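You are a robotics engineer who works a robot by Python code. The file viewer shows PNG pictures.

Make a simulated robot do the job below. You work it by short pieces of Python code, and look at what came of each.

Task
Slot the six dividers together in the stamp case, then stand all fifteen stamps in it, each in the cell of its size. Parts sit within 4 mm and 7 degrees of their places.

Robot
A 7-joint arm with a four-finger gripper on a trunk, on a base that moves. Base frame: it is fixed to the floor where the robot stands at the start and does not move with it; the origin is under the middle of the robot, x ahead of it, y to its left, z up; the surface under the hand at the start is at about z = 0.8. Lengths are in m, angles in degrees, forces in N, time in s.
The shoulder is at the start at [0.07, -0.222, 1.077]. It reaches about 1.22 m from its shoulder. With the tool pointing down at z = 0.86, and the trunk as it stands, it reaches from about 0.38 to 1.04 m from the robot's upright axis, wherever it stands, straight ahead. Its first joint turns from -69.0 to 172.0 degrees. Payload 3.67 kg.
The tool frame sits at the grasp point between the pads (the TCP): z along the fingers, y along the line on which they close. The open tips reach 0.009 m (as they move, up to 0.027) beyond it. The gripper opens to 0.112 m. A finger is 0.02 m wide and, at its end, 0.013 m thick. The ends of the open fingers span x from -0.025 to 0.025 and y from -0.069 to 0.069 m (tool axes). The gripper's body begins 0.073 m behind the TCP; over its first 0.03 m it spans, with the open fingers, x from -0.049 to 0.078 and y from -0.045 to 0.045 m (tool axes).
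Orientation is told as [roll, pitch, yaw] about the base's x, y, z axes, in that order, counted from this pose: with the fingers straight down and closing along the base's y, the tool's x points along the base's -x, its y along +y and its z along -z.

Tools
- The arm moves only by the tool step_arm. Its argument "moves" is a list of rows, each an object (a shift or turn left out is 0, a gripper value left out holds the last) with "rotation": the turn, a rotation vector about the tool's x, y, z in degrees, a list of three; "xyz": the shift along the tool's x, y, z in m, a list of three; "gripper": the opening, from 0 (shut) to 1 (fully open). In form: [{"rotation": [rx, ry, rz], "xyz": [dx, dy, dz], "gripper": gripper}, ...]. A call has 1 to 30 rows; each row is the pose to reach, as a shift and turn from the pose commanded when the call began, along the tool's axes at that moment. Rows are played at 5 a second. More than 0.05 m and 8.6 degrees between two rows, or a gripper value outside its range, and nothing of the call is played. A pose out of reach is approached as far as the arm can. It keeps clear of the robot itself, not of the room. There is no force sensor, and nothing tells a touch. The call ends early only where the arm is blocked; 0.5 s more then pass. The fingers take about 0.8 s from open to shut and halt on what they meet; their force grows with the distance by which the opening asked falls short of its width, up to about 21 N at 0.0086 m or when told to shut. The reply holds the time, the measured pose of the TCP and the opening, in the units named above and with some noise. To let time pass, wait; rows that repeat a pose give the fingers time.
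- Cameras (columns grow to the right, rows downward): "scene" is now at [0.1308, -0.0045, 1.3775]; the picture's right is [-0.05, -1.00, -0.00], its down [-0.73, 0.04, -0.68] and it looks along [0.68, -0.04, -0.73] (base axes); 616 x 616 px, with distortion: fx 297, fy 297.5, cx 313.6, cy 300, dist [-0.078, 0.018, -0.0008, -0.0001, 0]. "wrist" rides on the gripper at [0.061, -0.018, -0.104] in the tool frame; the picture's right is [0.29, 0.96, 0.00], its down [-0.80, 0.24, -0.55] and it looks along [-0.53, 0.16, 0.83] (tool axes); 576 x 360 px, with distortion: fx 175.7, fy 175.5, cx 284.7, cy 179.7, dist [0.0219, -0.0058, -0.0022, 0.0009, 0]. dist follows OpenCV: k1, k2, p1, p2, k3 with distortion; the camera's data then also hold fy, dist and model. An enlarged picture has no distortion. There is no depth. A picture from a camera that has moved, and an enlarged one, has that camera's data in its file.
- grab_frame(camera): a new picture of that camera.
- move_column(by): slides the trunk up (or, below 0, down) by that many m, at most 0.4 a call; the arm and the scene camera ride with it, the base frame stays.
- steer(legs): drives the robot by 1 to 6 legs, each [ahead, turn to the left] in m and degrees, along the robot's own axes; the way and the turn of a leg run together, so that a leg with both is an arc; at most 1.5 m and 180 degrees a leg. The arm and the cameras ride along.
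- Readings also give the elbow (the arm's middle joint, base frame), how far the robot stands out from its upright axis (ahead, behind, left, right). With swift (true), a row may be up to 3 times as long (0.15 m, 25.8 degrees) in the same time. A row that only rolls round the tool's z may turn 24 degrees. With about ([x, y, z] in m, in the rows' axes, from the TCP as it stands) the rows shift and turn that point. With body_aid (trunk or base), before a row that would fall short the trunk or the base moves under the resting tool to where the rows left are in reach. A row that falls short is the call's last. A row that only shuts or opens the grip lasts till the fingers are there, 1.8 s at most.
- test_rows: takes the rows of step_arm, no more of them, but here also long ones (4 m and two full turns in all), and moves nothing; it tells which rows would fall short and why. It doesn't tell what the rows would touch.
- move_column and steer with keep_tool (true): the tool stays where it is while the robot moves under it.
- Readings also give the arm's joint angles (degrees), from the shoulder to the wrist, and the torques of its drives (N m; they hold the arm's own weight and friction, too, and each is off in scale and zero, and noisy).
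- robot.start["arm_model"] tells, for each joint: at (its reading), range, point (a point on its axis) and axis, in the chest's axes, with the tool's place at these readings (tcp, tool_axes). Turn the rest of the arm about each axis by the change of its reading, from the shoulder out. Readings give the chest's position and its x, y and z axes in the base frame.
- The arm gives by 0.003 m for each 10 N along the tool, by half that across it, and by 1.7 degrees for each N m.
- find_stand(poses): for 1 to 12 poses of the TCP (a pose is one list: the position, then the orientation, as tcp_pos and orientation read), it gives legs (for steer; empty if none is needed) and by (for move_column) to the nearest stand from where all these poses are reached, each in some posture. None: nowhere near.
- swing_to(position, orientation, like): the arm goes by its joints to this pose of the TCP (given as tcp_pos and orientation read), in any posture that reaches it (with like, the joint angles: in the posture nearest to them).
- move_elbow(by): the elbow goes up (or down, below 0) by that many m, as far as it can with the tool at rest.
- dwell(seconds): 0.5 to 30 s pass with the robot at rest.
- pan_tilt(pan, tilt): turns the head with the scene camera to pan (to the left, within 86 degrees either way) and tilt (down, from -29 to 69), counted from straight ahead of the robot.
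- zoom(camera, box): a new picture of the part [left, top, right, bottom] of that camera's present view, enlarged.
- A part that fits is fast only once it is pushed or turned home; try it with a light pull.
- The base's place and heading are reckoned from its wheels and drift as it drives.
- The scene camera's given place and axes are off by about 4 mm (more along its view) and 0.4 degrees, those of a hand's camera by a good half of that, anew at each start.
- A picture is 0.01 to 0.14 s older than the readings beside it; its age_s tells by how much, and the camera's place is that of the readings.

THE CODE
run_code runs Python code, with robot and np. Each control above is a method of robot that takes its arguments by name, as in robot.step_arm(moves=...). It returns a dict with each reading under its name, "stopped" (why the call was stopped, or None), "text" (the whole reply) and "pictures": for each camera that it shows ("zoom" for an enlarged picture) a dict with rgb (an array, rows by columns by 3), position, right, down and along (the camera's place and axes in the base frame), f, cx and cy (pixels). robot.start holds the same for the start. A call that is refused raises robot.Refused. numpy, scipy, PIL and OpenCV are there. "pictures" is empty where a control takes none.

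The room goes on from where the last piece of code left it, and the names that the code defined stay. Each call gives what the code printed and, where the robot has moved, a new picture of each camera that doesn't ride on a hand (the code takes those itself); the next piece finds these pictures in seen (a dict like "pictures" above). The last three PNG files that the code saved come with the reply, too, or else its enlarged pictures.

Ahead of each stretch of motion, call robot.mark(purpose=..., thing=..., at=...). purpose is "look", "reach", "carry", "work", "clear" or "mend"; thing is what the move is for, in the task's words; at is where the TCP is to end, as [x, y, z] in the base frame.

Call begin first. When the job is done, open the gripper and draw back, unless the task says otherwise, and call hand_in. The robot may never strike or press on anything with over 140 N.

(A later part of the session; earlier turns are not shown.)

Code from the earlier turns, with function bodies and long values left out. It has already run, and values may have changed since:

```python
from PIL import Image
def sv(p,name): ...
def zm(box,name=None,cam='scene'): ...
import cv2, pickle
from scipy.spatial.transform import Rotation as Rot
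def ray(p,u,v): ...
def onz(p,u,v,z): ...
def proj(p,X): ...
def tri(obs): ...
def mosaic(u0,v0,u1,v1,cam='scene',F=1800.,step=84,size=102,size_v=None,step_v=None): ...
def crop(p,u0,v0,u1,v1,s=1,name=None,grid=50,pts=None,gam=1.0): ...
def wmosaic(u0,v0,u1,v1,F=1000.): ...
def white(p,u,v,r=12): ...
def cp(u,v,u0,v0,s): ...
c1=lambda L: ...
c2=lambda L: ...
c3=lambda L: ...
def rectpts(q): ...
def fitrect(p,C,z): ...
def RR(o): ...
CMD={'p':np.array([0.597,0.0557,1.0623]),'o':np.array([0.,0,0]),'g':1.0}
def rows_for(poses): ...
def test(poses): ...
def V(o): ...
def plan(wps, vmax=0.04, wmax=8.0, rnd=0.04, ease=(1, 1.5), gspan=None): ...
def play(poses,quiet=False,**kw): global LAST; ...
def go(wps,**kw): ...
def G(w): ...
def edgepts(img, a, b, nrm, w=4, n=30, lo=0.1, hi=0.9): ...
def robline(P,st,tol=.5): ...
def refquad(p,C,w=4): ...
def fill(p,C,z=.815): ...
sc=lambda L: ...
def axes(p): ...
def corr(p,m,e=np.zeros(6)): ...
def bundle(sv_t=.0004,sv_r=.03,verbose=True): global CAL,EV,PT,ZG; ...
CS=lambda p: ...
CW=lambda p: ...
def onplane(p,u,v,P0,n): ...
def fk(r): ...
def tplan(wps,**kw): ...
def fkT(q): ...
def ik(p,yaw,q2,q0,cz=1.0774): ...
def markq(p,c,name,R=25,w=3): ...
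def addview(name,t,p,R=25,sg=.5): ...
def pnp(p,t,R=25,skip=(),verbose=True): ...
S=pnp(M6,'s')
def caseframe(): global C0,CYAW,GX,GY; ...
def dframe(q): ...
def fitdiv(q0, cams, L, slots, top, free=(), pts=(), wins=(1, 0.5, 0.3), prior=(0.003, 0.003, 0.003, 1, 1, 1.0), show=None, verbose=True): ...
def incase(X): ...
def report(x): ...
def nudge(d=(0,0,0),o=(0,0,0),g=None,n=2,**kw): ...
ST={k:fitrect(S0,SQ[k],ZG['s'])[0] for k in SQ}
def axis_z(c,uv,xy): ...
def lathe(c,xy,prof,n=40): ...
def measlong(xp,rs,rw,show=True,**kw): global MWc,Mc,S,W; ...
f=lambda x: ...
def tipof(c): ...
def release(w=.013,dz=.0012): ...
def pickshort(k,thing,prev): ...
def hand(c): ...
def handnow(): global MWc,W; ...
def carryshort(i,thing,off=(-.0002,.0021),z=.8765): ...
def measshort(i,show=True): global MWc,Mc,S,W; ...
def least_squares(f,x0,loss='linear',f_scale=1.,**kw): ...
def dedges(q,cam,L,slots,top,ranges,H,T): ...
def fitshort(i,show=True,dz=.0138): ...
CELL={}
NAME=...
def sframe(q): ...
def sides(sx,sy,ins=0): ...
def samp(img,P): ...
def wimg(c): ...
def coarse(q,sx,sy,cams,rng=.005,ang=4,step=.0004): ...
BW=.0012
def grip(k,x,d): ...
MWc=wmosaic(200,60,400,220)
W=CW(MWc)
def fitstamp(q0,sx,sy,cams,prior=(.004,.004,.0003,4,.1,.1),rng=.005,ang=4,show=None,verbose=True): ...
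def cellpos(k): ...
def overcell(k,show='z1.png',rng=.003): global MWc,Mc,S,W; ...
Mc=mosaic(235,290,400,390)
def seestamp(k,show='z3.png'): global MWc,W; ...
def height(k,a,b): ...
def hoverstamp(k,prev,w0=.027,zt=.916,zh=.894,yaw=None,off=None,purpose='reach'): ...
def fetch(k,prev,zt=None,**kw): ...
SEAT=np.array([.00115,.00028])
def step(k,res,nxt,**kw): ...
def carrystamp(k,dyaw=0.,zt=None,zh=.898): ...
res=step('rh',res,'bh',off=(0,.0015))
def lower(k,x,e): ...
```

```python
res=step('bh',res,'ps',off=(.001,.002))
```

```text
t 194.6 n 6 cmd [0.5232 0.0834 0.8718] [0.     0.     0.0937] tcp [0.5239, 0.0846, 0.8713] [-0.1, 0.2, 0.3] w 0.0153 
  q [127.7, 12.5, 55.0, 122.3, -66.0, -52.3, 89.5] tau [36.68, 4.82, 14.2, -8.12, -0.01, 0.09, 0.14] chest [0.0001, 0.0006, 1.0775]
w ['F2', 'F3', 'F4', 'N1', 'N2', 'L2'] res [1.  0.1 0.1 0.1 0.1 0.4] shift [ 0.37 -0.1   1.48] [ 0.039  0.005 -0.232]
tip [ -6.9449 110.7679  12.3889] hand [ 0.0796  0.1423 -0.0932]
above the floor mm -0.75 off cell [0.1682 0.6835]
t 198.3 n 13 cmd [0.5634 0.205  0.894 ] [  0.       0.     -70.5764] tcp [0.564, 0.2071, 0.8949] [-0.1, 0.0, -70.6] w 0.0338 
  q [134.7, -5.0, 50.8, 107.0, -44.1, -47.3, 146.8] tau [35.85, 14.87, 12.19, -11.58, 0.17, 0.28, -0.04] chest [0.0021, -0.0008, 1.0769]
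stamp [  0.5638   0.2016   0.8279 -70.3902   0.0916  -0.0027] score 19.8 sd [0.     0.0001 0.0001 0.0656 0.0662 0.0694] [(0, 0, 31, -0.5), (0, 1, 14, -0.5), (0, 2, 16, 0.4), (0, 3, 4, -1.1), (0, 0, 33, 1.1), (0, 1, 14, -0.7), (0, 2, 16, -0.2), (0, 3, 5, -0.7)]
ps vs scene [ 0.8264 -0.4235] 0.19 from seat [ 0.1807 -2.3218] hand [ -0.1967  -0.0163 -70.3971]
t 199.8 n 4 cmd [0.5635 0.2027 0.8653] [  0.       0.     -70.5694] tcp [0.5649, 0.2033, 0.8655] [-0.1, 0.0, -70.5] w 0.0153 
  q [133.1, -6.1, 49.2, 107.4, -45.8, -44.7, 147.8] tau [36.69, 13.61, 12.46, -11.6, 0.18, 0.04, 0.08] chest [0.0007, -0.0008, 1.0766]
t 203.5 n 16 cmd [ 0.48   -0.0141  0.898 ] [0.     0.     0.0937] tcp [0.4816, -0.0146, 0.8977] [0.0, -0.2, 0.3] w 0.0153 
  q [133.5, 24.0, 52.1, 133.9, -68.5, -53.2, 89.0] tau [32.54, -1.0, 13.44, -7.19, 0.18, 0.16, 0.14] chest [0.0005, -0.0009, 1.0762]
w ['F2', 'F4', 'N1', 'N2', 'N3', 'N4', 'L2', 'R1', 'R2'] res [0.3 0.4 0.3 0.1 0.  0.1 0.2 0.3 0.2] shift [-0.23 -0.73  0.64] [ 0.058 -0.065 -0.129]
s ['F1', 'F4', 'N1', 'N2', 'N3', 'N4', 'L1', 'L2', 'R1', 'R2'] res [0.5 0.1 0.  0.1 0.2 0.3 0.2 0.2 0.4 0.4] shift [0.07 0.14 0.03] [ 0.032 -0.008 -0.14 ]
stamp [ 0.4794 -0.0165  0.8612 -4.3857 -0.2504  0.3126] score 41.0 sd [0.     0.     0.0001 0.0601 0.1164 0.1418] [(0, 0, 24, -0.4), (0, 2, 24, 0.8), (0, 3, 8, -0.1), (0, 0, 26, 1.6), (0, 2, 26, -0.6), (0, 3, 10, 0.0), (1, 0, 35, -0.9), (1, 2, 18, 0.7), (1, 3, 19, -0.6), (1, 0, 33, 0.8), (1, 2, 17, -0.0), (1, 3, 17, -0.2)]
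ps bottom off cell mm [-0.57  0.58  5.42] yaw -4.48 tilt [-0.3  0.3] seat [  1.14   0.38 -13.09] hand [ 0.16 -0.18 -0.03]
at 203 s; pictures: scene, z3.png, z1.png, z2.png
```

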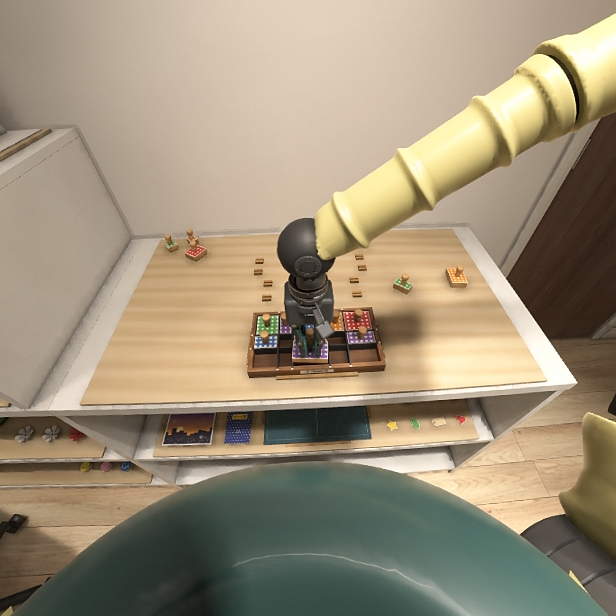

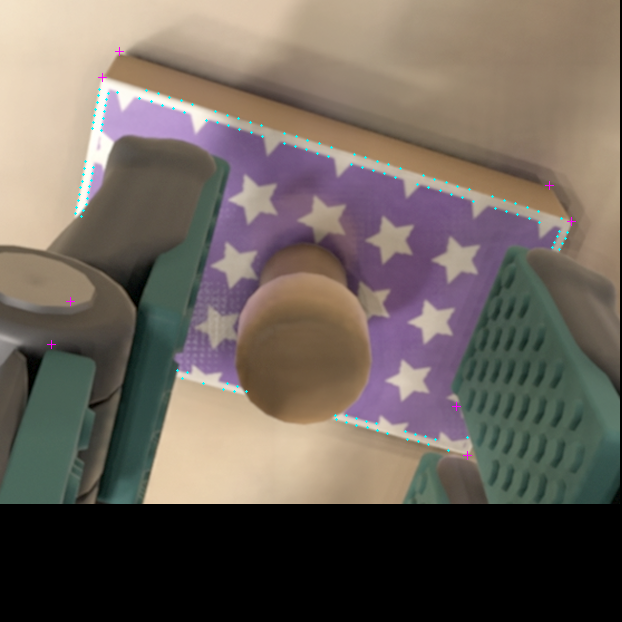

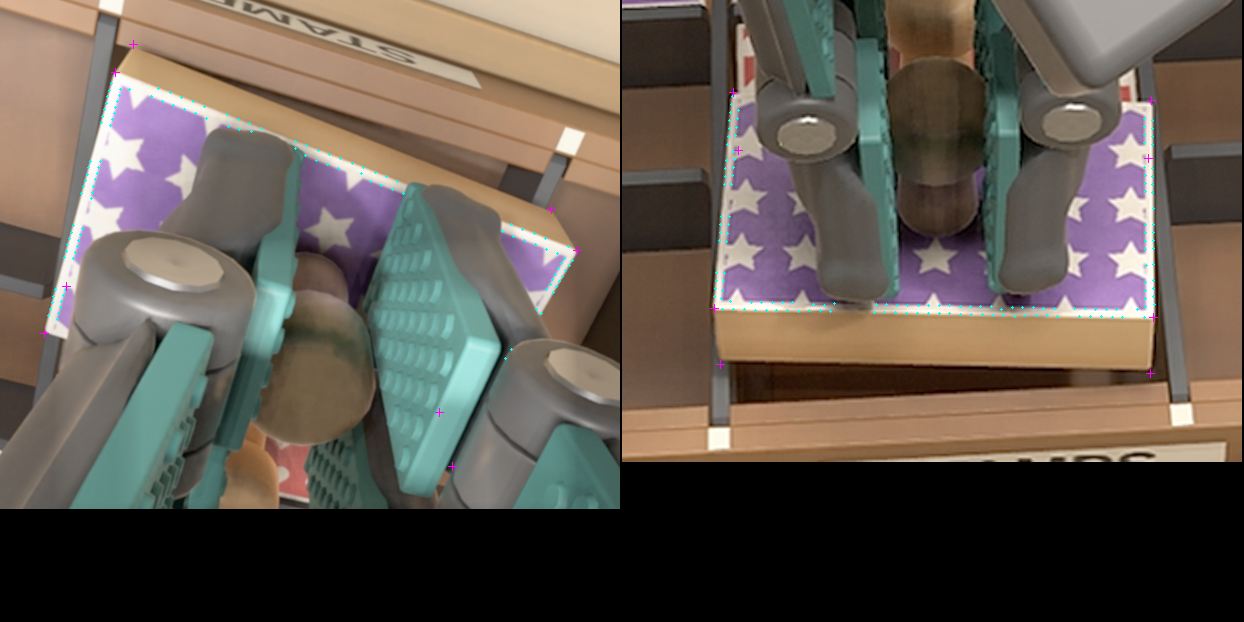

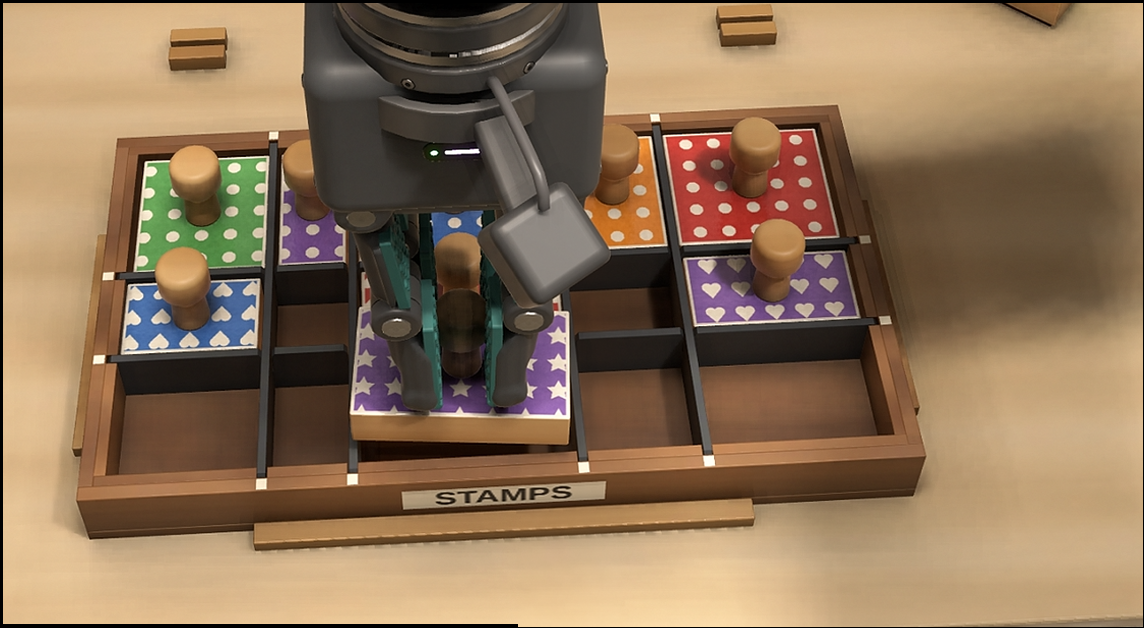

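```python
def square(k,x,e):
    a=-(x[3]-CYAW);robot.mark(purpose='carry',thing=NAME[k]+' stamp',at=list(CMD['p']-[e[0],e[1],.002]))
    nudge([-e[0]*.7,-e[1]*.7,-max(e[2]-.0035,0)],[0,0,a],n=2);return overcell(k)
def overcell(k,show='z1.png',rng=.003):
    global MWc,Mc,W,S
    MWc=wmosaic(0,0,576,250);Mc=mosaic(235,290,400,390);W=pnp(MWc,'w');S=pnp(Mc,'s');c=CELL[k];t=tipof(W);h=hand(W)
    Rh=Rot.from_euler('z',h[2],degrees=True)
    x,sd=fitstamp([*(t+Rh.apply([*SEAT,-.0135])),CYAW,h[1],h[0]],c['sx'],c['sy'],[W,S],prior=(.0015,.0015,.0007,5,.12,.3),rng=rng,ang=7,show=show)
    o,R=sframe(x);e=incase(o+R@[0,0,-.02])-c['c']
    print(k,'bottom off cell mm',(e*1e3).round(2),'yaw',round(x[3]-CYAW,2),'tilt',x[4:].round(1),'seat',((o-t)*1e3).round(2),'hand',h.round(2));return x,e
res=square('ps',*res)
```

```text
t 204.1 n 2 cmd [ 0.4804 -0.0145  0.8961] [0.     0.     4.5731] tcp [0.481, -0.0148, 0.8944] [0.1, -0.1, 4.5] w 0.0153 
  q [132.9, 24.2, 52.3, 133.9, -69.0, -53.4, 85.0] tau [33.48, -1.42, 13.23, -7.12, 0.08, 0.32, 0.09] chest [0.0007, -0.0011, 1.0762]
w ['F2', 'F4', 'N1', 'N2', 'N3', 'N4', 'L2', 'R1', 'R2'] res [0.2 0.4 0.2 0.1 0.1 0.1 0.2 0.2 0.2] shift [ 0.22 -0.87  0.09] [ 0.098  0.011 -0.409]
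s ['F1', 'F4', 'N1', 'N2', 'N3', 'N4', 'L1', 'L2', 'R1', 'R2'] res [0.5 0.1 0.2 0.1 0.2 0.3 0.1 0.2 0.4 0.3] shift [0.02 0.32 0.13] [ 0.047 -0.009 -0.119]
stamp [ 0.4796 -0.0166  0.859  -0.3615 -0.1179  0.3276] score 43.1 sd [0.     0.     0.0001 0.0589 0.1102 0.1382] [(0, 0, 24, -0.2), (0, 2, 24, 0.8), (0, 3, 8, -0.6), (0, 0, 24, 1.8), (0, 2, 26, -0.5), (0, 3, 11, -0.5), (1, 0, 35, -1.1), (1, 1, 4, -1.3), (1, 2, 18, 0.7), (1, 3, 18, -0.4), (1, 0, 34, 0.5), (1, 2, 17, 0.0), (1, 3, 16, 0.0)]
ps bottom off cell mm [-0.44  0.5   3.15] yaw -0.46 tilt [-0.1  0.3] seat [  1.1    0.45 -13.25] hand [ 0.16 -0.13  3.94]
at 204 s; pictures: scene, z1.png
```

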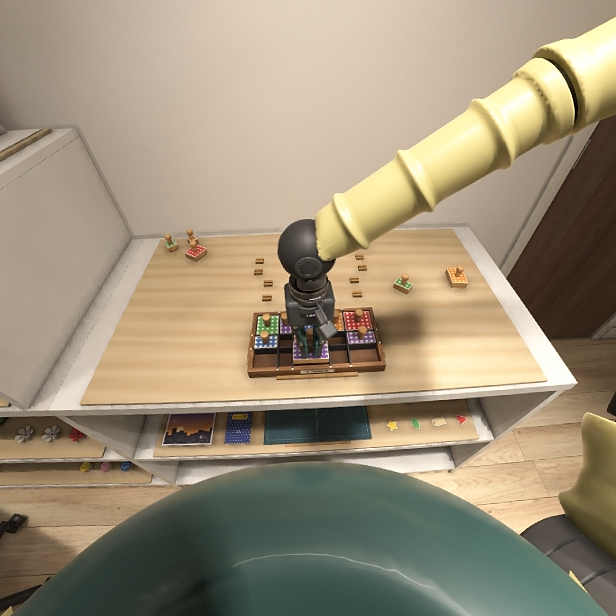

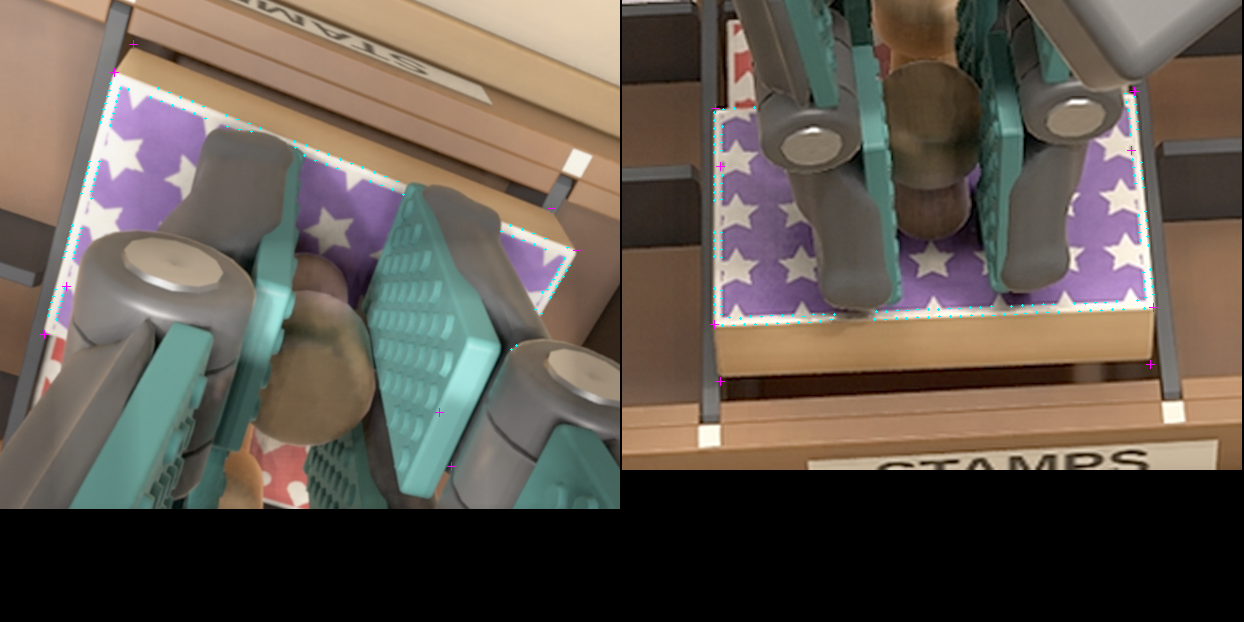

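```python
res=step('ps',res,'os',off=(-.0005,.0025))
```

```text
t 205.7 n 6 cmd [ 0.4807 -0.0148  0.8704] [0.     0.     4.9372] tcp [0.4791, -0.0157, 0.8707] [0.0, -0.1, 4.9] w 0.0153 
  q [131.1, 22.9, 50.6, 134.0, -72.3, -51.5, 86.5] tau [32.8, -0.45, 12.8, -6.97, 0.04, 0.3, 0.08] chest [0.0006, -0.001, 1.0771]
w ['N1', 'N2', 'N3', 'N4', 'L2', 'R1', 'R2'] res [0.1 0.3 0.2 0.  0.2 0.2 0.1] shift [-0.04 -0.63  1.04] [ 0.078  0.027 -0.25 ]
tip [-49.7924  11.9523  11.4367] hand [ 0.1408 -0.1134  4.6878]
above the floor mm 0.39 off cell [0.575  0.1753]
t 210.2 n 17 cmd [ 0.7209 -0.4357  0.894 ] [ 0.     0.    84.143] tcp [0.723, -0.4355, 0.8938] [0.0, -0.1, 84.1] w 0.033 
  q [127.0, 60.2, 45.4, 101.9, -74.8, -75.6, -51.2] tau [33.94, -17.95, 19.16, -6.32, 0.04, 0.23, 0.13] chest [-0.0002, -0.0015, 1.0768]
stamp [ 0.7198 -0.4357  0.8273 84.0814  0.0266  0.0007] score 14.6 sd [0.     0.0001 0.0001 0.0685 0.0685 0.0683] [(0, 0, 21, -0.4), (0, 1, 19, -0.2), (0, 2, 7, 0.6), (0, 3, 6, -0.2), (0, 0, 21, 0.8), (0, 1, 18, 0.0), (0, 2, 7, -0.7), (0, 3, 6, -0.0)]
os vs scene [-1.4308  1.3143] -0.06 from seat [-0.7306  1.6241] hand [-0.0545 -0.0897 83.9135]
t 211.5 n 4 cmd [ 0.7202 -0.4341  0.8643] [ 0.      0.     84.3109] tcp [0.7215, -0.434, 0.8642] [-0.1, -0.2, 84.6] w 0.0158 
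  q [124.2, 60.2, 45.5, 102.2, -76.4, -73.3, -51.1] tau [34.32, -17.5, 19.51, -6.28, 0.03, 0.15, 0.06] chest [0.0002, -0.0014, 1.0785]
t 215.9 n 20 cmd [ 0.4802 -0.1312  0.898 ] [0.     0.     0.0937] tcp [0.4797, -0.1313, 0.8985] [-0.3, 0.0, 0.4] w 0.0151 
  q [135.7, 40.2, 46.2, 138.6, -73.1, -59.6, 80.1] tau [28.96, -9.1, 15.22, -6.43, -0.05, 0.21, 0.14] chest [-0.0007, 0.0003, 1.076]
w ['F4', 'N1', 'N2', 'N3', 'N4', 'L2', 'R2'] res [0.4 0.2 0.1 0.2 0.4 0.1 1.3] shift [-0.14 -0.39  0.28] [ 0.102  0.    -0.147]
s ['F1', 'F2', 'F3', 'F4', 'N1', 'N2', 'N3', 'N4', 'L1', 'L2'] res [0.4 0.3 0.2 0.2 0.1 0.1 0.3 0.5 0.2 0.1] shift [ 0.1   0.26 -0.02] [ 0.029 -0.006 -0.133]
stamp [ 0.48   -0.1336  0.8629  0.2242  0.0208 -0.0973] score 33.0 sd [0.     0.     0.0001 0.0796 0.0888 0.1374] [(0, 0, 20, -0.5), (0, 2, 19, -1.5), (0, 3, 8, 0.4), (0, 0, 19, 1.3), (0, 2, 20, -1.9), (0, 3, 8, 0.5), (1, 0, 32, -0.2), (1, 1, 7, 1.1), (1, 2, 14, 0.2), (1, 3, 27, 0.3), (1, 0, 33, 0.4), (1, 1, 11, -0.4), (1, 2, 13, 0.1), (1, 3, 25, 1.0)]
os bottom off cell mm [-0.24 -0.3   7.05] yaw 0.13 tilt [ 0.  -0.1] seat [  1.07   0.03 -11.66] hand [-0.06  0.08  0.05]
at 216 s; pictures: scene, z3.png, z1.png, z2.png
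```

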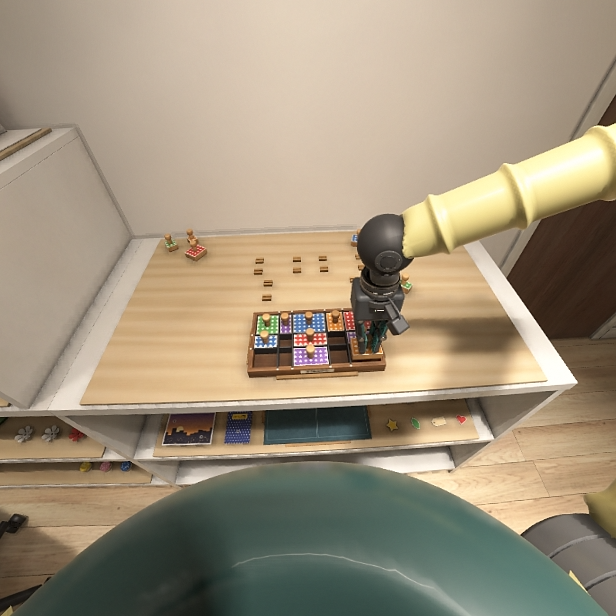

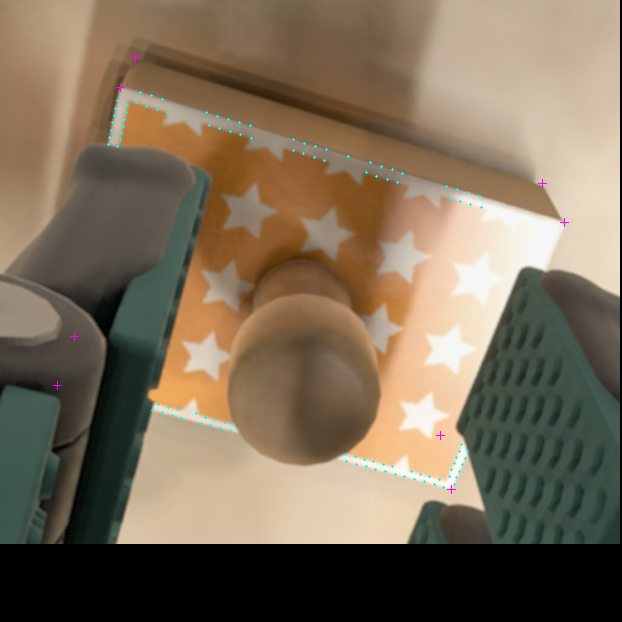

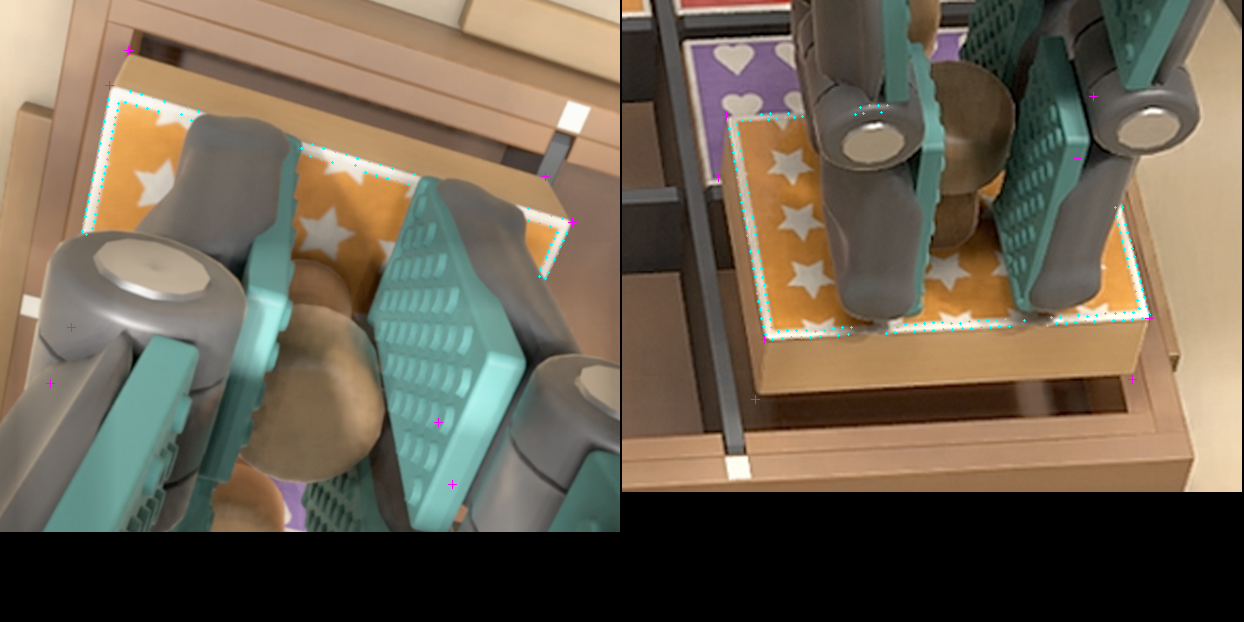

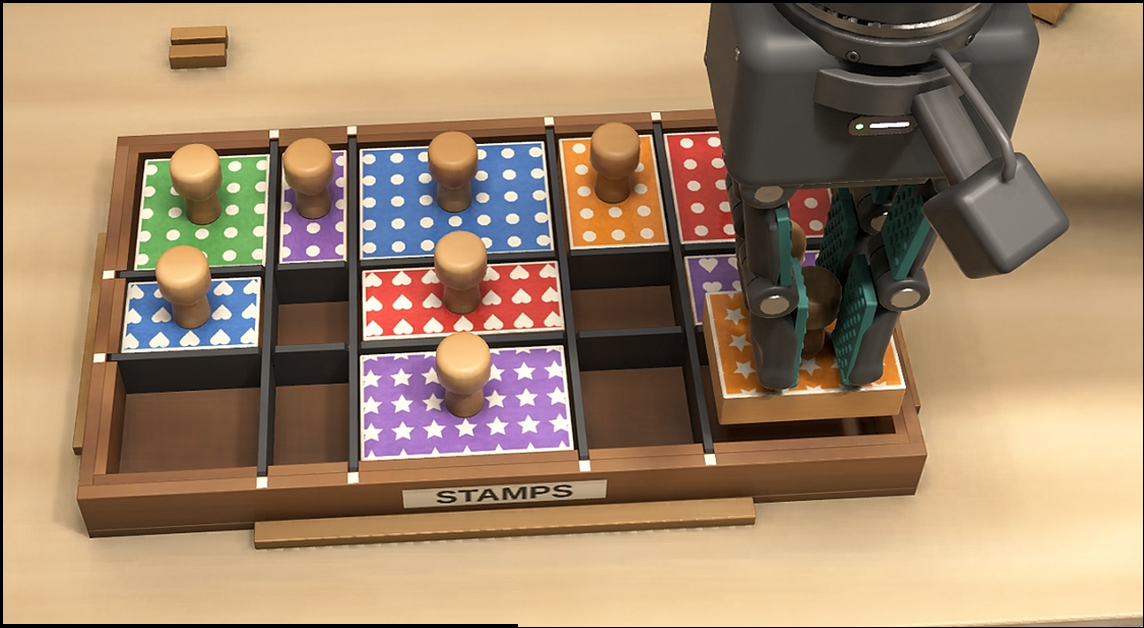

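```python
res=step('os',res,'bs',off=(0,.0025))
```

```text
t 217.3 n 6 cmd [ 0.4804 -0.1302  0.8685] [0.     0.     0.0937] tcp [0.4813, -0.1304, 0.8692] [-0.2, 0.1, 0.4] w 0.0151 
  q [133.6, 38.7, 44.1, 138.8, -76.9, -56.8, 82.1] tau [29.16, -7.5, 13.23, -5.53, -0.07, 0.21, 0.09] chest [-0.0007, -0.0001, 1.076]
w ['N1', 'N2', 'N3', 'N4', 'L2', 'R2'] res [0.1 0.1 0.2 0.3 0.3 0.1] shift [ 0.37 -0.68  0.39] [ 0.096 -0.02  -0.185]
tip [ -50.0439 -103.9754    9.8129] hand [-0.0738  0.0867  0.1088]
above the floor mm 0.35 off cell [0.3235 0.6171]
t 221.4 n 15 cmd [ 0.9064 -0.1858  0.894 ] [ 0.      0.     74.4749] tcp [0.9062, -0.1867, 0.8945] [0.2, 0.0, 74.6] w 0.0334 
  q [110.3, 29.1, 58.7, 74.8, -66.5, -75.4, -36.7] tau [53.73, -2.89, 18.22, -8.97, 0.02, 0.21, 0.1] chest [0.0006, -0.0004, 1.0777]
stamp [ 0.9036 -0.1861  0.8269 74.4676  0.0857  0.0272] score 24.5 sd [0.     0.0001 0.0002 0.0752 0.067  0.0683] [(0, 0, 25, -0.3), (0, 1, 18, -0.3), (0, 2, 8, 1.4), (0, 3, 39, -0.4), (0, 0, 24, 1.3), (0, 1, 21, -0.5), (0, 2, 8, 0.2), (0, 3, 40, 0.2)]
bs vs scene [-2.8415  0.9795] -0.01 from seat [-0.8288  0.4679] hand [ 0.3118 -0.0676 74.4674]
t 222.8 n 4 cmd [ 0.9056 -0.1853  0.8648] [ 0.      0.     74.4751] tcp [0.9061, -0.1854, 0.8638] [0.2, -0.1, 74.5] w 0.0157 
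  q [108.6, 29.1, 58.3, 75.2, -67.5, -73.6, -36.2] tau [53.5, -1.94, 18.5, -8.37, 0.13, 0.18, 0.09] chest [0.0002, 0.0005, 1.0774]
t 227.6 n 22 cmd [ 0.4801 -0.0763  0.898 ] [0.     0.     0.0937] tcp [0.4813, -0.0757, 0.8982] [0.4, 0.0, 0.2] w 0.0157 
  q [135.1, 31.8, 48.2, 136.8, -70.6, -55.1, 84.4] tau [31.25, -5.49, 14.24, -7.1, 0.08, 0.05, 0.09] chest [0.0, 0.0004, 1.0772]
w ['F3', 'N1', 'N2', 'N3', 'N4', 'L2', 'R1', 'R2'] res [0.2 0.1 0.2 0.1 0.  0.2 0.1 0.1] shift [ 0.21 -0.53 -0.19] [ 0.096 -0.048 -0.167]
s ['F1', 'F2', 'N1', 'N2', 'N3', 'N4', 'L1', 'L2', 'R1', 'R2'] res [0.4 0.3 0.2 0.  0.2 0.4 0.2 0.1 0.3 0.3] shift [-0.05  0.34  0.33] [ 0.054 -0.011 -0.131]
stamp [ 0.4802 -0.0759  0.8623  0.0023 -0.1312  0.4112] score 16.7 sd [0.0001 0.     0.0001 0.1812 0.1055 0.2542] [(0, 0, 18, -0.3), (0, 0, 18, 1.8), (0, 3, 4, 0.1), (1, 0, 15, -0.8), (1, 1, 4, 1.0), (1, 3, 11, -0.3), (1, 0, 14, 0.8), (1, 1, 4, 0.6), (1, 3, 11, 0.3)]
bs bottom off cell mm [0.09 2.28 6.51] yaw -0.09 tilt [-0.1  0.4] seat [  1.18   2.18 -12.29] hand [0.31 0.03 0.  ]
at 228 s; pictures: scene, z3.png, z1.png, z2.png
```

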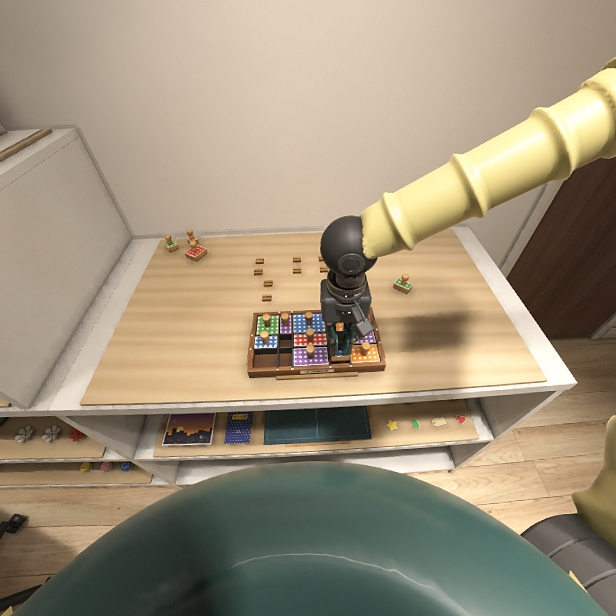

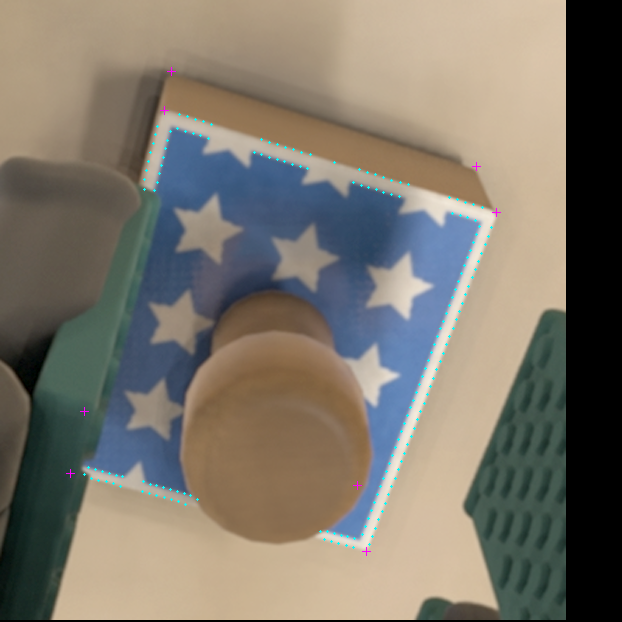

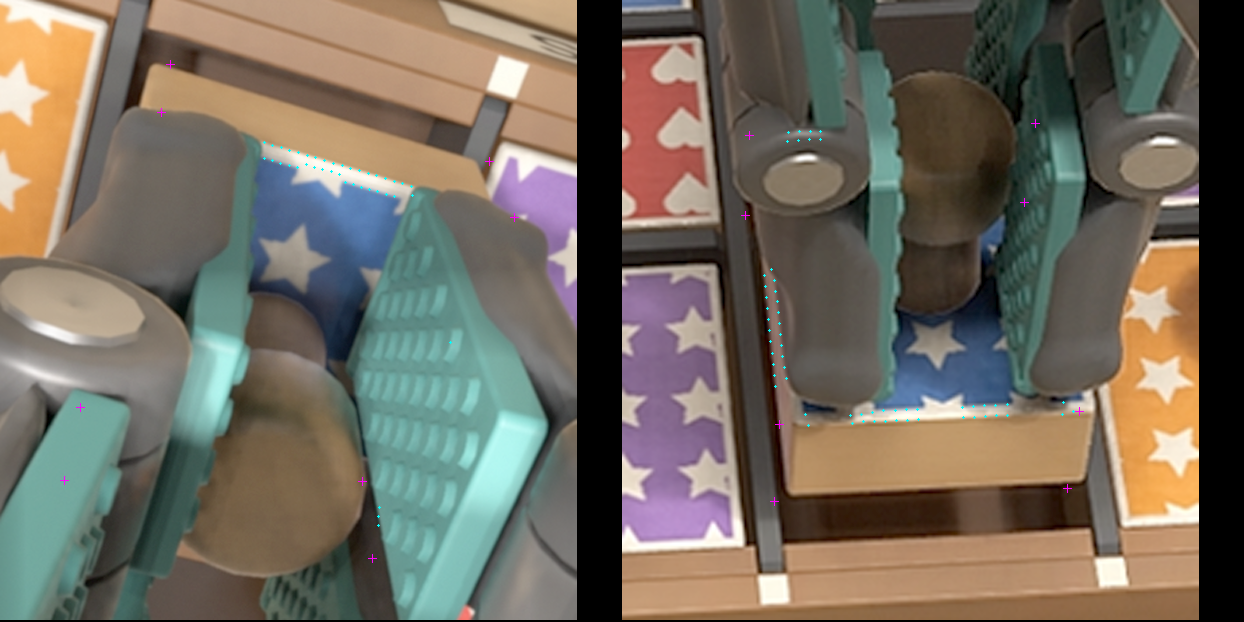

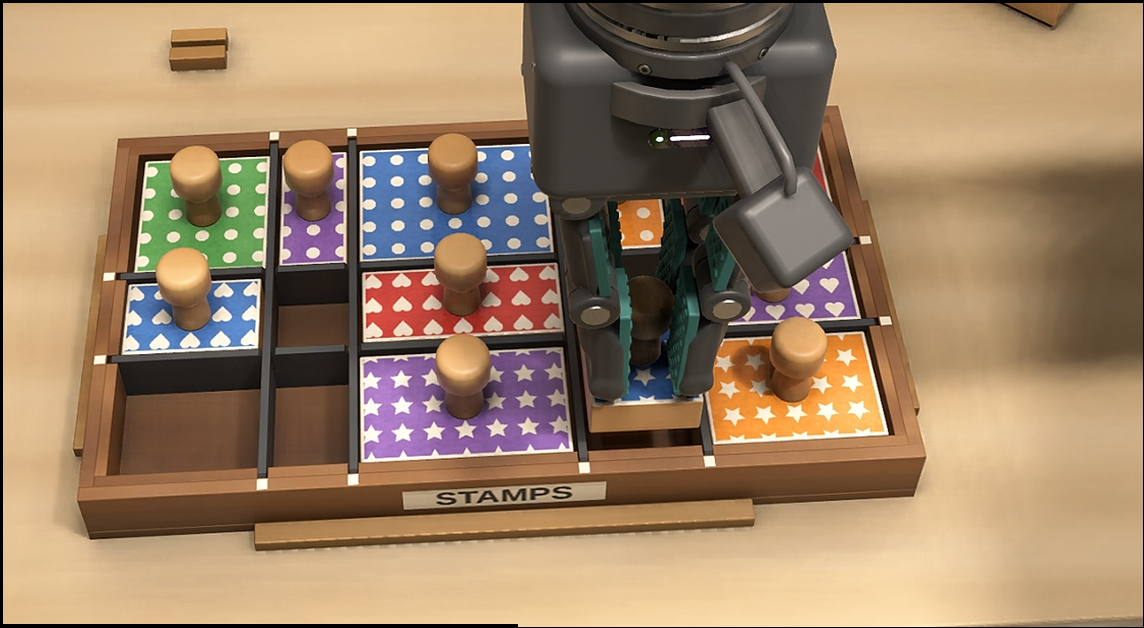

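```python
def overcell(k,show='z1.png',rng=.0004):
    global MWc,Mc,W,S
    MWc=wmosaic(0,0,576,250);Mc=mosaic(*SBOX);W=pnp(MWc,'w');S=pnp(Mc,'s');c=CELL[k];t=tipof(W);h=hand(W)
    Rh=Rot.from_euler('z',h[2],degrees=True);best=None
    for dz in(-.0155,-.0145,-.0135,-.0125,-.0115):
        q=np.r_[t+Rh.apply([*SEAT,dz]),CYAW,h[1],h[0]];s_=coarse(q,c['sx'],c['sy'],[W,S],rng,7)[1]
        if best is None or s_>best[0]: best=(s_,q)
    x,sd=fitstamp(best[1],c['sx'],c['sy'],[W,S],prior=(.0004,.0002,.0007,5,.12,.2),rng=rng,ang=7,show=show)
    o,R=sframe(x);e=incase(o+R@[0,0,-.02])-c['c']
    print(k,'bottom off cell mm',(e*1e3).round(2),'yaw',round(x[3]-CYAW,2),'tilt',x[4:].round(1),'seat',((o-t)*1e3).round(2),'hand',h.round(2));return x,e
SBOX=(235,290,400,390)
res=overcell('bs')
```

```text
w ['F3', 'N1', 'N2', 'N3', 'N4', 'L2', 'R1', 'R2'] res [0.3 0.1 0.2 0.1 0.  0.2 0.1 0.1] shift [ 0.21 -0.53 -0.2 ] [ 0.097 -0.049 -0.167]
s ['F1', 'F2', 'N1', 'N2', 'N3', 'N4', 'L1', 'L2', 'R1', 'R2'] res [0.4 0.3 0.2 0.  0.2 0.3 0.2 0.1 0.3 0.3] shift [-0.05  0.34  0.33] [ 0.054 -0.011 -0.131]
stamp [ 0.4801 -0.0783  0.8626 -1.1467 -0.0854  0.2516] score 16.2 sd [0.0001 0.0001 0.0001 0.1668 0.1057 0.1857] [(0, 0, 18, -0.5), (0, 0, 18, 1.2), (0, 3, 3, 1.2), (1, 0, 17, -1.0), (1, 1, 4, 0.3), (1, 0, 15, 0.8), (1, 1, 4, 0.8), (1, 2, 5, 0.4)]
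bs bottom off cell mm [-0.03 -0.12  6.77] yaw -1.24 tilt [-0.1  0.3] seat [  1.08  -0.17 -12.03] hand [0.31 0.03 0.  ]
at 228 s; pictures: z1.png
```

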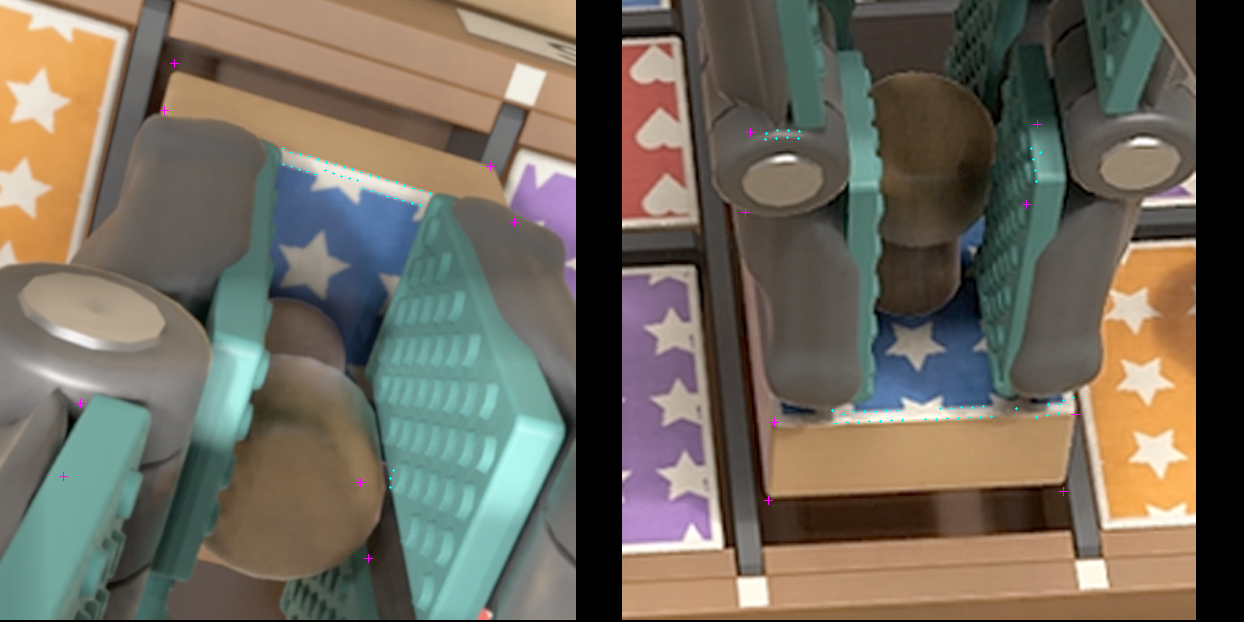

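```python
HB=.0168
def fitheld(q0,sx,sy,cams,tip,hyaw,show=None):
    x0=np.array(q0,float);x=x0.copy();prior=np.array([.0004,.00025,.001,5,.12,.2]);Rh=Rot.from_euler('z',-hyaw,degrees=True)
    def seen(c,X):
        d=np.array(c['position'])-X;d/=np.linalg.norm(d,axis=1)[:,None]
        Q=Rh.apply((X[:,None]+d[:,None]*np.arange(.002,.07,.001)[None,:,None]-tip).reshape(-1,3)).reshape(len(X),-1,3)-[*SEAT,0]
        fin=(np.abs(Q[...,0])<.027)&(np.abs(Q[...,1])>.006)&(np.abs(Q[...,1])<.0225+.12*np.clip(Q[...,2],0,1))&(Q[...,2]>-.002)
        return ~(fin|((np.hypot(Q[...,0],Q[...,1])<.011)&(Q[...,2]<.018))).any(1)
    def edges():
        E=[('o',*e) for e in sides(sx,sy,0)]+[('i',*e) for e in sides(sx,sy,BW)]
        a,b,n=sides(sx,sy)[0];E.append(('b',a-[0,0,HB],b-[0,0,HB],np.array([0,0,-1.])))
        for s_ in(1,-1): E.append(('v',np.array([-sx/2,s_*sy/2,-.003]),np.array([-sx/2,s_*sy/2,-HB+.002]),np.array([0,s_*1.,0])))
        return E
    E=edges()
    for wmm in(.0007,.0005,.0005):
        Mz=[];o,R=sframe(x)
        for ci,c in enumerate(cams):
            im=wimg(c);red=c['rgb'][...,0].astype(np.float32)
            for ei,(kind,a,b,n) in enumerate(E):
                if kind=='v' and (c['position'][2]<1.25 or (R.T@(c['position']-o)-a)@n>0): continue
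                A,B=proj(c,o+np.array([a,b])@R.T);ln=np.linalg.norm(B-A);d=(B-A)/ln;nn=np.array([-d[1],d[0]]);sg=-1 if kind=='i' else 1
                m=(a+b)/2;k=nn@(proj(c,o+R@(m+n*.001))[0]-proj(c,o+R@m)[0]);nn=nn*np.sign(k)*sg;k=abs(k);N=int(np.clip(ln/4,8,40))
                vis=seen(c,o+(a+np.outer(np.linspace(.02,.98,N),b-a))@R.T)
                if kind in'bv':
                    P,st=edgepts(red,A,B,nn,5 if c['position'][2]<1.25 else 3,n=N,lo=.02,hi=.98);ok=(st>6)&vis
                else:
                    P,st=edgepts(im,A,B,nn,max(1.5,wmm*1000*k),n=N,lo=.02,hi=.98);Q=P-nn*k*.55;wv=samp(im,Q)
                    ok=vis&(st>4)&(samp(c['_N'],Q)>.55)&(wv>65)&(wv-samp(im,Q-nn*sg*k*1.4)>20)&(wv-samp(im,Q+nn*sg*k*1.4)>(15 if sg>0 else -40))
                if ok.sum()>1: Mz.append((ci,ei,P[ok]))
        def f(x,det=False):
            o,R=sframe(x);out=[]
            for ci,ei,P in Mz:
                _,a,b,n=E[ei];A,B=proj(cams[ci],o+np.array([a,b])@R.T);d=(B-A)/np.linalg.norm(B-A)
                out.append((P-A)@np.array([-d[1],d[0]])/(1. if cams[ci]['position'][2]<1.25 else .5))
            if det: return out
            return np.r_[np.concatenate(out),(x-x0)/prior]
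        r=least_squares(f,x,x_scale=np.r_[[.001]*3,[.3]*3],loss='cauchy',f_scale=1.5);x=r.x
    print('held',x,[(m[0],E[m[1]][0]+str(m[1]%4),len(e),round(float(np.median(e)),1)) for m,e in zip(Mz,f(x,True))])
    if show:
        ims=[];o,R=sframe(x)
        for ci,c in enumerate(cams):
            Cn=proj(c,o+np.array([[i*sx/2,j*sy/2,h] for i in(-1,1) for j in(-1,1) for h in(0,-HB)])@R.T)
            lo=np.maximum(Cn.min(0)-45,0).astype(int);hi=(Cn.max(0)+45).astype(int);k=620/(hi-lo).max()
            P=[m[2] for m in Mz if m[0]==ci];im=crop(c,lo[0],lo[1],hi[0],hi[1],k,grid=0,gam=.7)
            for u,v in (np.vstack(P) if P else []): cv2.circle(im,(int((u-lo[0]+.5)*k),int((v-lo[1]+.5)*k)),1,(0,255,255),-1)
            for u,v in Cn: cv2.drawMarker(im,(int((u-lo[0]+.5)*k),int((v-lo[1]+.5)*k)),(255,0,255),cv2.MARKER_CROSS,9,1)
            z=np.zeros((622,622,3),np.uint8);z[:im.shape[0],:im.shape[1]]=im[:622,:622];ims.append(z)
        Image.fromarray(np.hstack(ims)).save(show)
    return x
def overcell(k,show='z1.png'):
    global MWc,Mc,W,S
    MWc=wmosaic(0,0,576,250);Mc=mosaic(*SBOX);W=pnp(MWc,'w');S=pnp(Mc,'s');c=CELL[k];t=tipof(W);h=hand(W)
    Rh=Rot.from_euler('z',h[2],degrees=True);best=None
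    # start from the near face: its white top edge and its lower edge
    tt=np.linspace(.05,.95,24);a,b,n=sides(c['sx'],c['sy'])[0];L=a+np.outer(tt,b-a)
    for dz in np.arange(-.0165,-.0104,.0005):
        for dx in(-.0004,0,.0004):
            for da in np.arange(-8,8.1,.5):
                q=np.r_[t+Rh.apply([SEAT[0]+dx,SEAT[1],dz]),CYAW+da,h[1],h[0]];o,R=sframe(q);s_=0
                for cam in(W,S):
                    im=wimg(cam);g=lambda v,I=im:samp(I,proj(cam,o+(L+v)@R.T));red=cam.setdefault('_r',cam['rgb'][...,0].astype(np.float32))
                    s_+=np.clip(g([.0006,0,0])-g([-.0006,0,0]),0,60).mean()+np.clip(g([0,0,-HB+.001],red)-g([0,0,-HB-.001],red),0,60).mean()
                if best is None or s_>best[0]: best=(s_,q)
    x=fitheld(best[1],c['sx'],c['sy'],[W,S],t,h[2],show)
    o,R=sframe(x);e=incase(o+R@[0,0,-.02])-c['c']
    print(k,'bottom off cell mm',(e*1e3).round(2),'yaw',round(x[3]-CYAW,2),'tilt',x[4:].round(1),'seat',((o-t)*1e3).round(2),'hand',h.round(2));return x,e
res=overcell('bs')
```

```text
w ['F3', 'N1', 'N2', 'N3', 'N4', 'L2', 'R1', 'R2'] res [0.2 0.1 0.2 0.1 0.  0.2 0.1 0.1] shift [ 0.21 -0.53 -0.19] [ 0.097 -0.048 -0.167]
s ['F1', 'F2', 'N1', 'N2', 'N3', 'N4', 'L1', 'L2', 'R1', 'R2'] res [0.4 0.3 0.2 0.  0.2 0.4 0.2 0.1 0.3 0.3] shift [-0.05  0.34  0.33] [ 0.054 -0.011 -0.131]
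held [ 0.4802 -0.0779  0.8625  0.0689 -0.1627  0.2769] [(0, 'o0', 13, -0.4), (0, 'i0', 14, 1.8), (0, 'b0', 40, 0.0), (1, 'o0', 18, -1.0), (1, 'i0', 14, 0.6), (1, 'b0', 27, 0.3), (1, 'v2', 8, -0.1)]
bs bottom off cell mm [0.04 0.3  6.74] yaw -0.02 tilt [-0.2  0.3] seat [  1.12   0.25 -12.07] hand [0.31 0.03 0.  ]
at 228 s; pictures: z1.png
```

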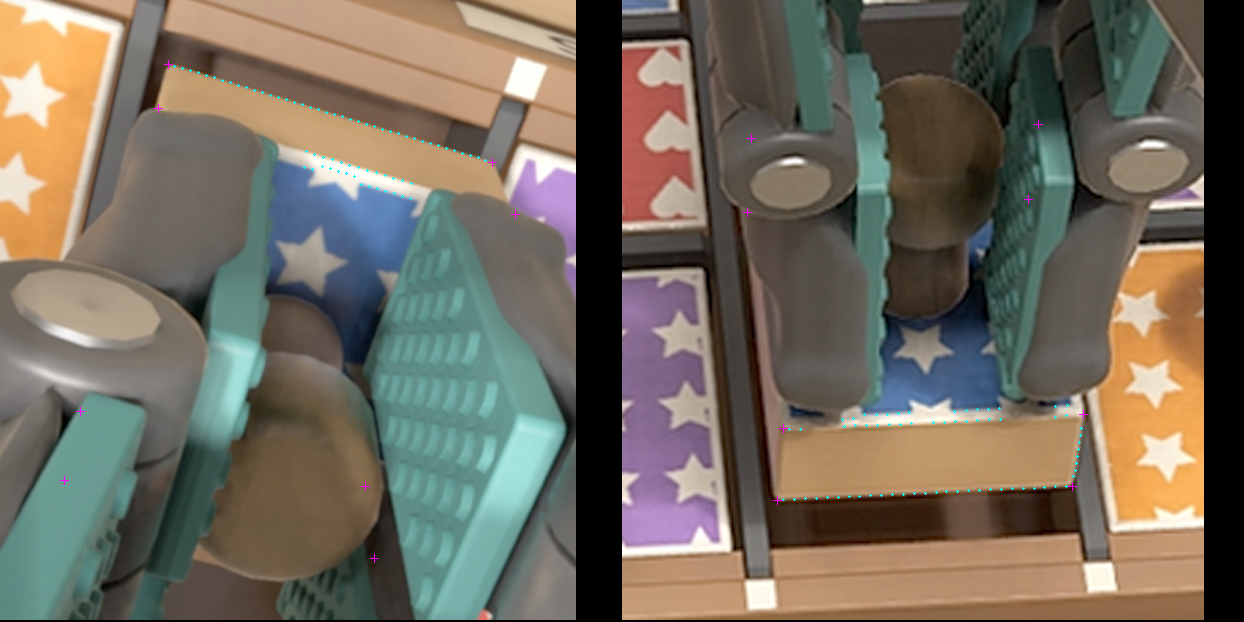

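```python
def lower(k,x,e):
    p0,o0=CMD['p'].copy(),CMD['o'].copy();d=-Rot.from_euler('z',CYAW,degrees=True).apply([e[0]*.67,e[1]*.67,0])
    ff=.0004 if p0[1]>ST[k][1] else 0.
    o1=o0-[0,0,(x[3]-CYAW)*.9 if abs(x[3]-CYAW)>.3 else 0];D=e[2]+.0222+.0003;t0=incase(tipof(W))[2]
    robot.mark(purpose='carry',thing=NAME[k]+' stamp',at=list(p0+d-[0,0,D]))
    zs=[min(.002,max(e[2]-.002,0)),e[2]+.001,e[2]+.006,e[2]+.013,D-.003,D]
    r=play([(p0+d+[0,ff*min(1,.3+z/.015),-z],o1,0) for z in zs])
    t=handnow();left=e[2]+.0222-(t0-t[2]);print('above the floor mm',round(left*1e3,2),'off cell',((t-CELL[k]['c'])[:2]+SEAT)*1e3);return left
res=step('bs',res,'gs',off=(-.0005,.003))
```

```text
t 229.3 n 6 cmd [ 0.4801 -0.0761  0.8688] [0.     0.     0.0937] tcp [0.4812, -0.0762, 0.8684] [0.3, 0.0, 0.2] w 0.0157 
  q [133.0, 30.5, 46.3, 137.0, -74.5, -52.7, 86.7] tau [29.4, -4.42, 13.4, -6.53, 0.04, -0.13, 0.09] chest [-0.0001, 0.0007, 1.0773]
w ['F3', 'N1', 'N2', 'N3', 'N4', 'L2', 'R1', 'R2'] res [0.1 0.1 0.1 0.2 0.1 0.  0.1 0.2] shift [ 0.04 -0.4  -0.36] [ 0.047  0.    -0.106]
tip [-50.081  -49.593   10.2291] hand [ 0.2426 -0.077   0.0004]
above the floor mm 0.36 off cell [ 0.2863 -0.2738]
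t 232.8 n 12 cmd [ 0.695  -0.2739  0.894 ] [ 0.      0.     49.0611] tcp [0.6964, -0.2743, 0.8965] [0.0, -0.2, 49.2] w 0.0334 
  q [126.9, 49.0, 46.4, 110.8, -72.0, -69.4, 0.2] tau [37.12, -12.47, 18.99, -7.0, 0.01, 0.16, 0.09] chest [-0.0011, -0.0014, 1.0756]
stamp [ 0.6956 -0.2757  0.8285 48.9541  0.0323  0.0158] score 19.3 sd [0.     0.0001 0.0002 0.1004 0.0686 0.0696] [(0, 0, 34, -0.4), (0, 1, 4, -0.7), (0, 2, 20, 0.6), (0, 3, 13, -0.3), (0, 0, 32, 1.1), (0, 1, 9, -0.6), (0, 2, 22, -0.1), (0, 3, 13, -0.3)]
gs vs scene [-0.4877  0.1337] -0.11 from seat [0.3017 1.0042] hand [ 0.0136 -0.1775 49.1414]
t 234.2 n 4 cmd [ 0.6953 -0.2729  0.8655] [ 0.      0.     48.8738] tcp [0.6962, -0.2723, 0.866] [0.1, -0.1, 48.9] w 0.0157 
  q [125.2, 48.2, 45.0, 110.8, -73.3, -66.8, 1.2] tau [37.57, -11.52, 18.18, -6.07, 0.14, 0.11, 0.1] chest [-0.0011, -0.0016, 1.0757]
t 238.6 n 20 cmd [0.4799 0.0391 0.898 ] [0.     0.     0.0937] tcp [0.4812, 0.0393, 0.8972] [0.0, 0.1, 0.1] w 0.0157 
  q [134.1, 16.4, 53.2, 130.2, -64.3, -50.3, 90.1] tau [32.54, 2.41, 13.92, -8.55, 0.07, 0.03, 0.09] chest [0.0002, -0.0002, 1.0765]
w ['F1', 'F3', 'N1', 'N2', 'N3', 'N4', 'R2'] res [0.2 0.3 0.2 0.1 0.2 0.1 0.1] shift [ 1.02 -0.29 -0.11] [ 0.026  0.012 -0.084]
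s ['F3', 'F4', 'N1', 'N2', 'N3', 'N4', 'L1', 'L2', 'R1', 'R2'] res [0.3 0.3 0.1 0.1 0.2 0.4 0.2 0.2 0.4 0.4] shift [-0.02  0.19  0.15] [ 0.036 -0.008 -0.146]
held [ 0.4798  0.0363  0.8569  1.6159  0.3896 -0.1462] [(0, 'o0', 24, 0.1), (0, 'i0', 22, 1.8), (0, 'b0', 40, -0.4), (1, 'o0', 19, -0.6), (1, 'o2', 2, 0.8), (1, 'i0', 16, 0.6), (1, 'i2', 2, -0.5), (1, 'i3', 2, -1.2), (1, 'b0', 18, 0.1), (1, 'v1', 8, -0.5)]
gs bottom off cell mm [-0.35 -1.86  1.14] yaw 1.52 tilt [ 0.4 -0.1] seat [  0.53  -0.4  -17.07] hand [-0.02 -0.   -0.08]
at 239 s; pictures: scene, z3.png, z1.png, z2.png
```

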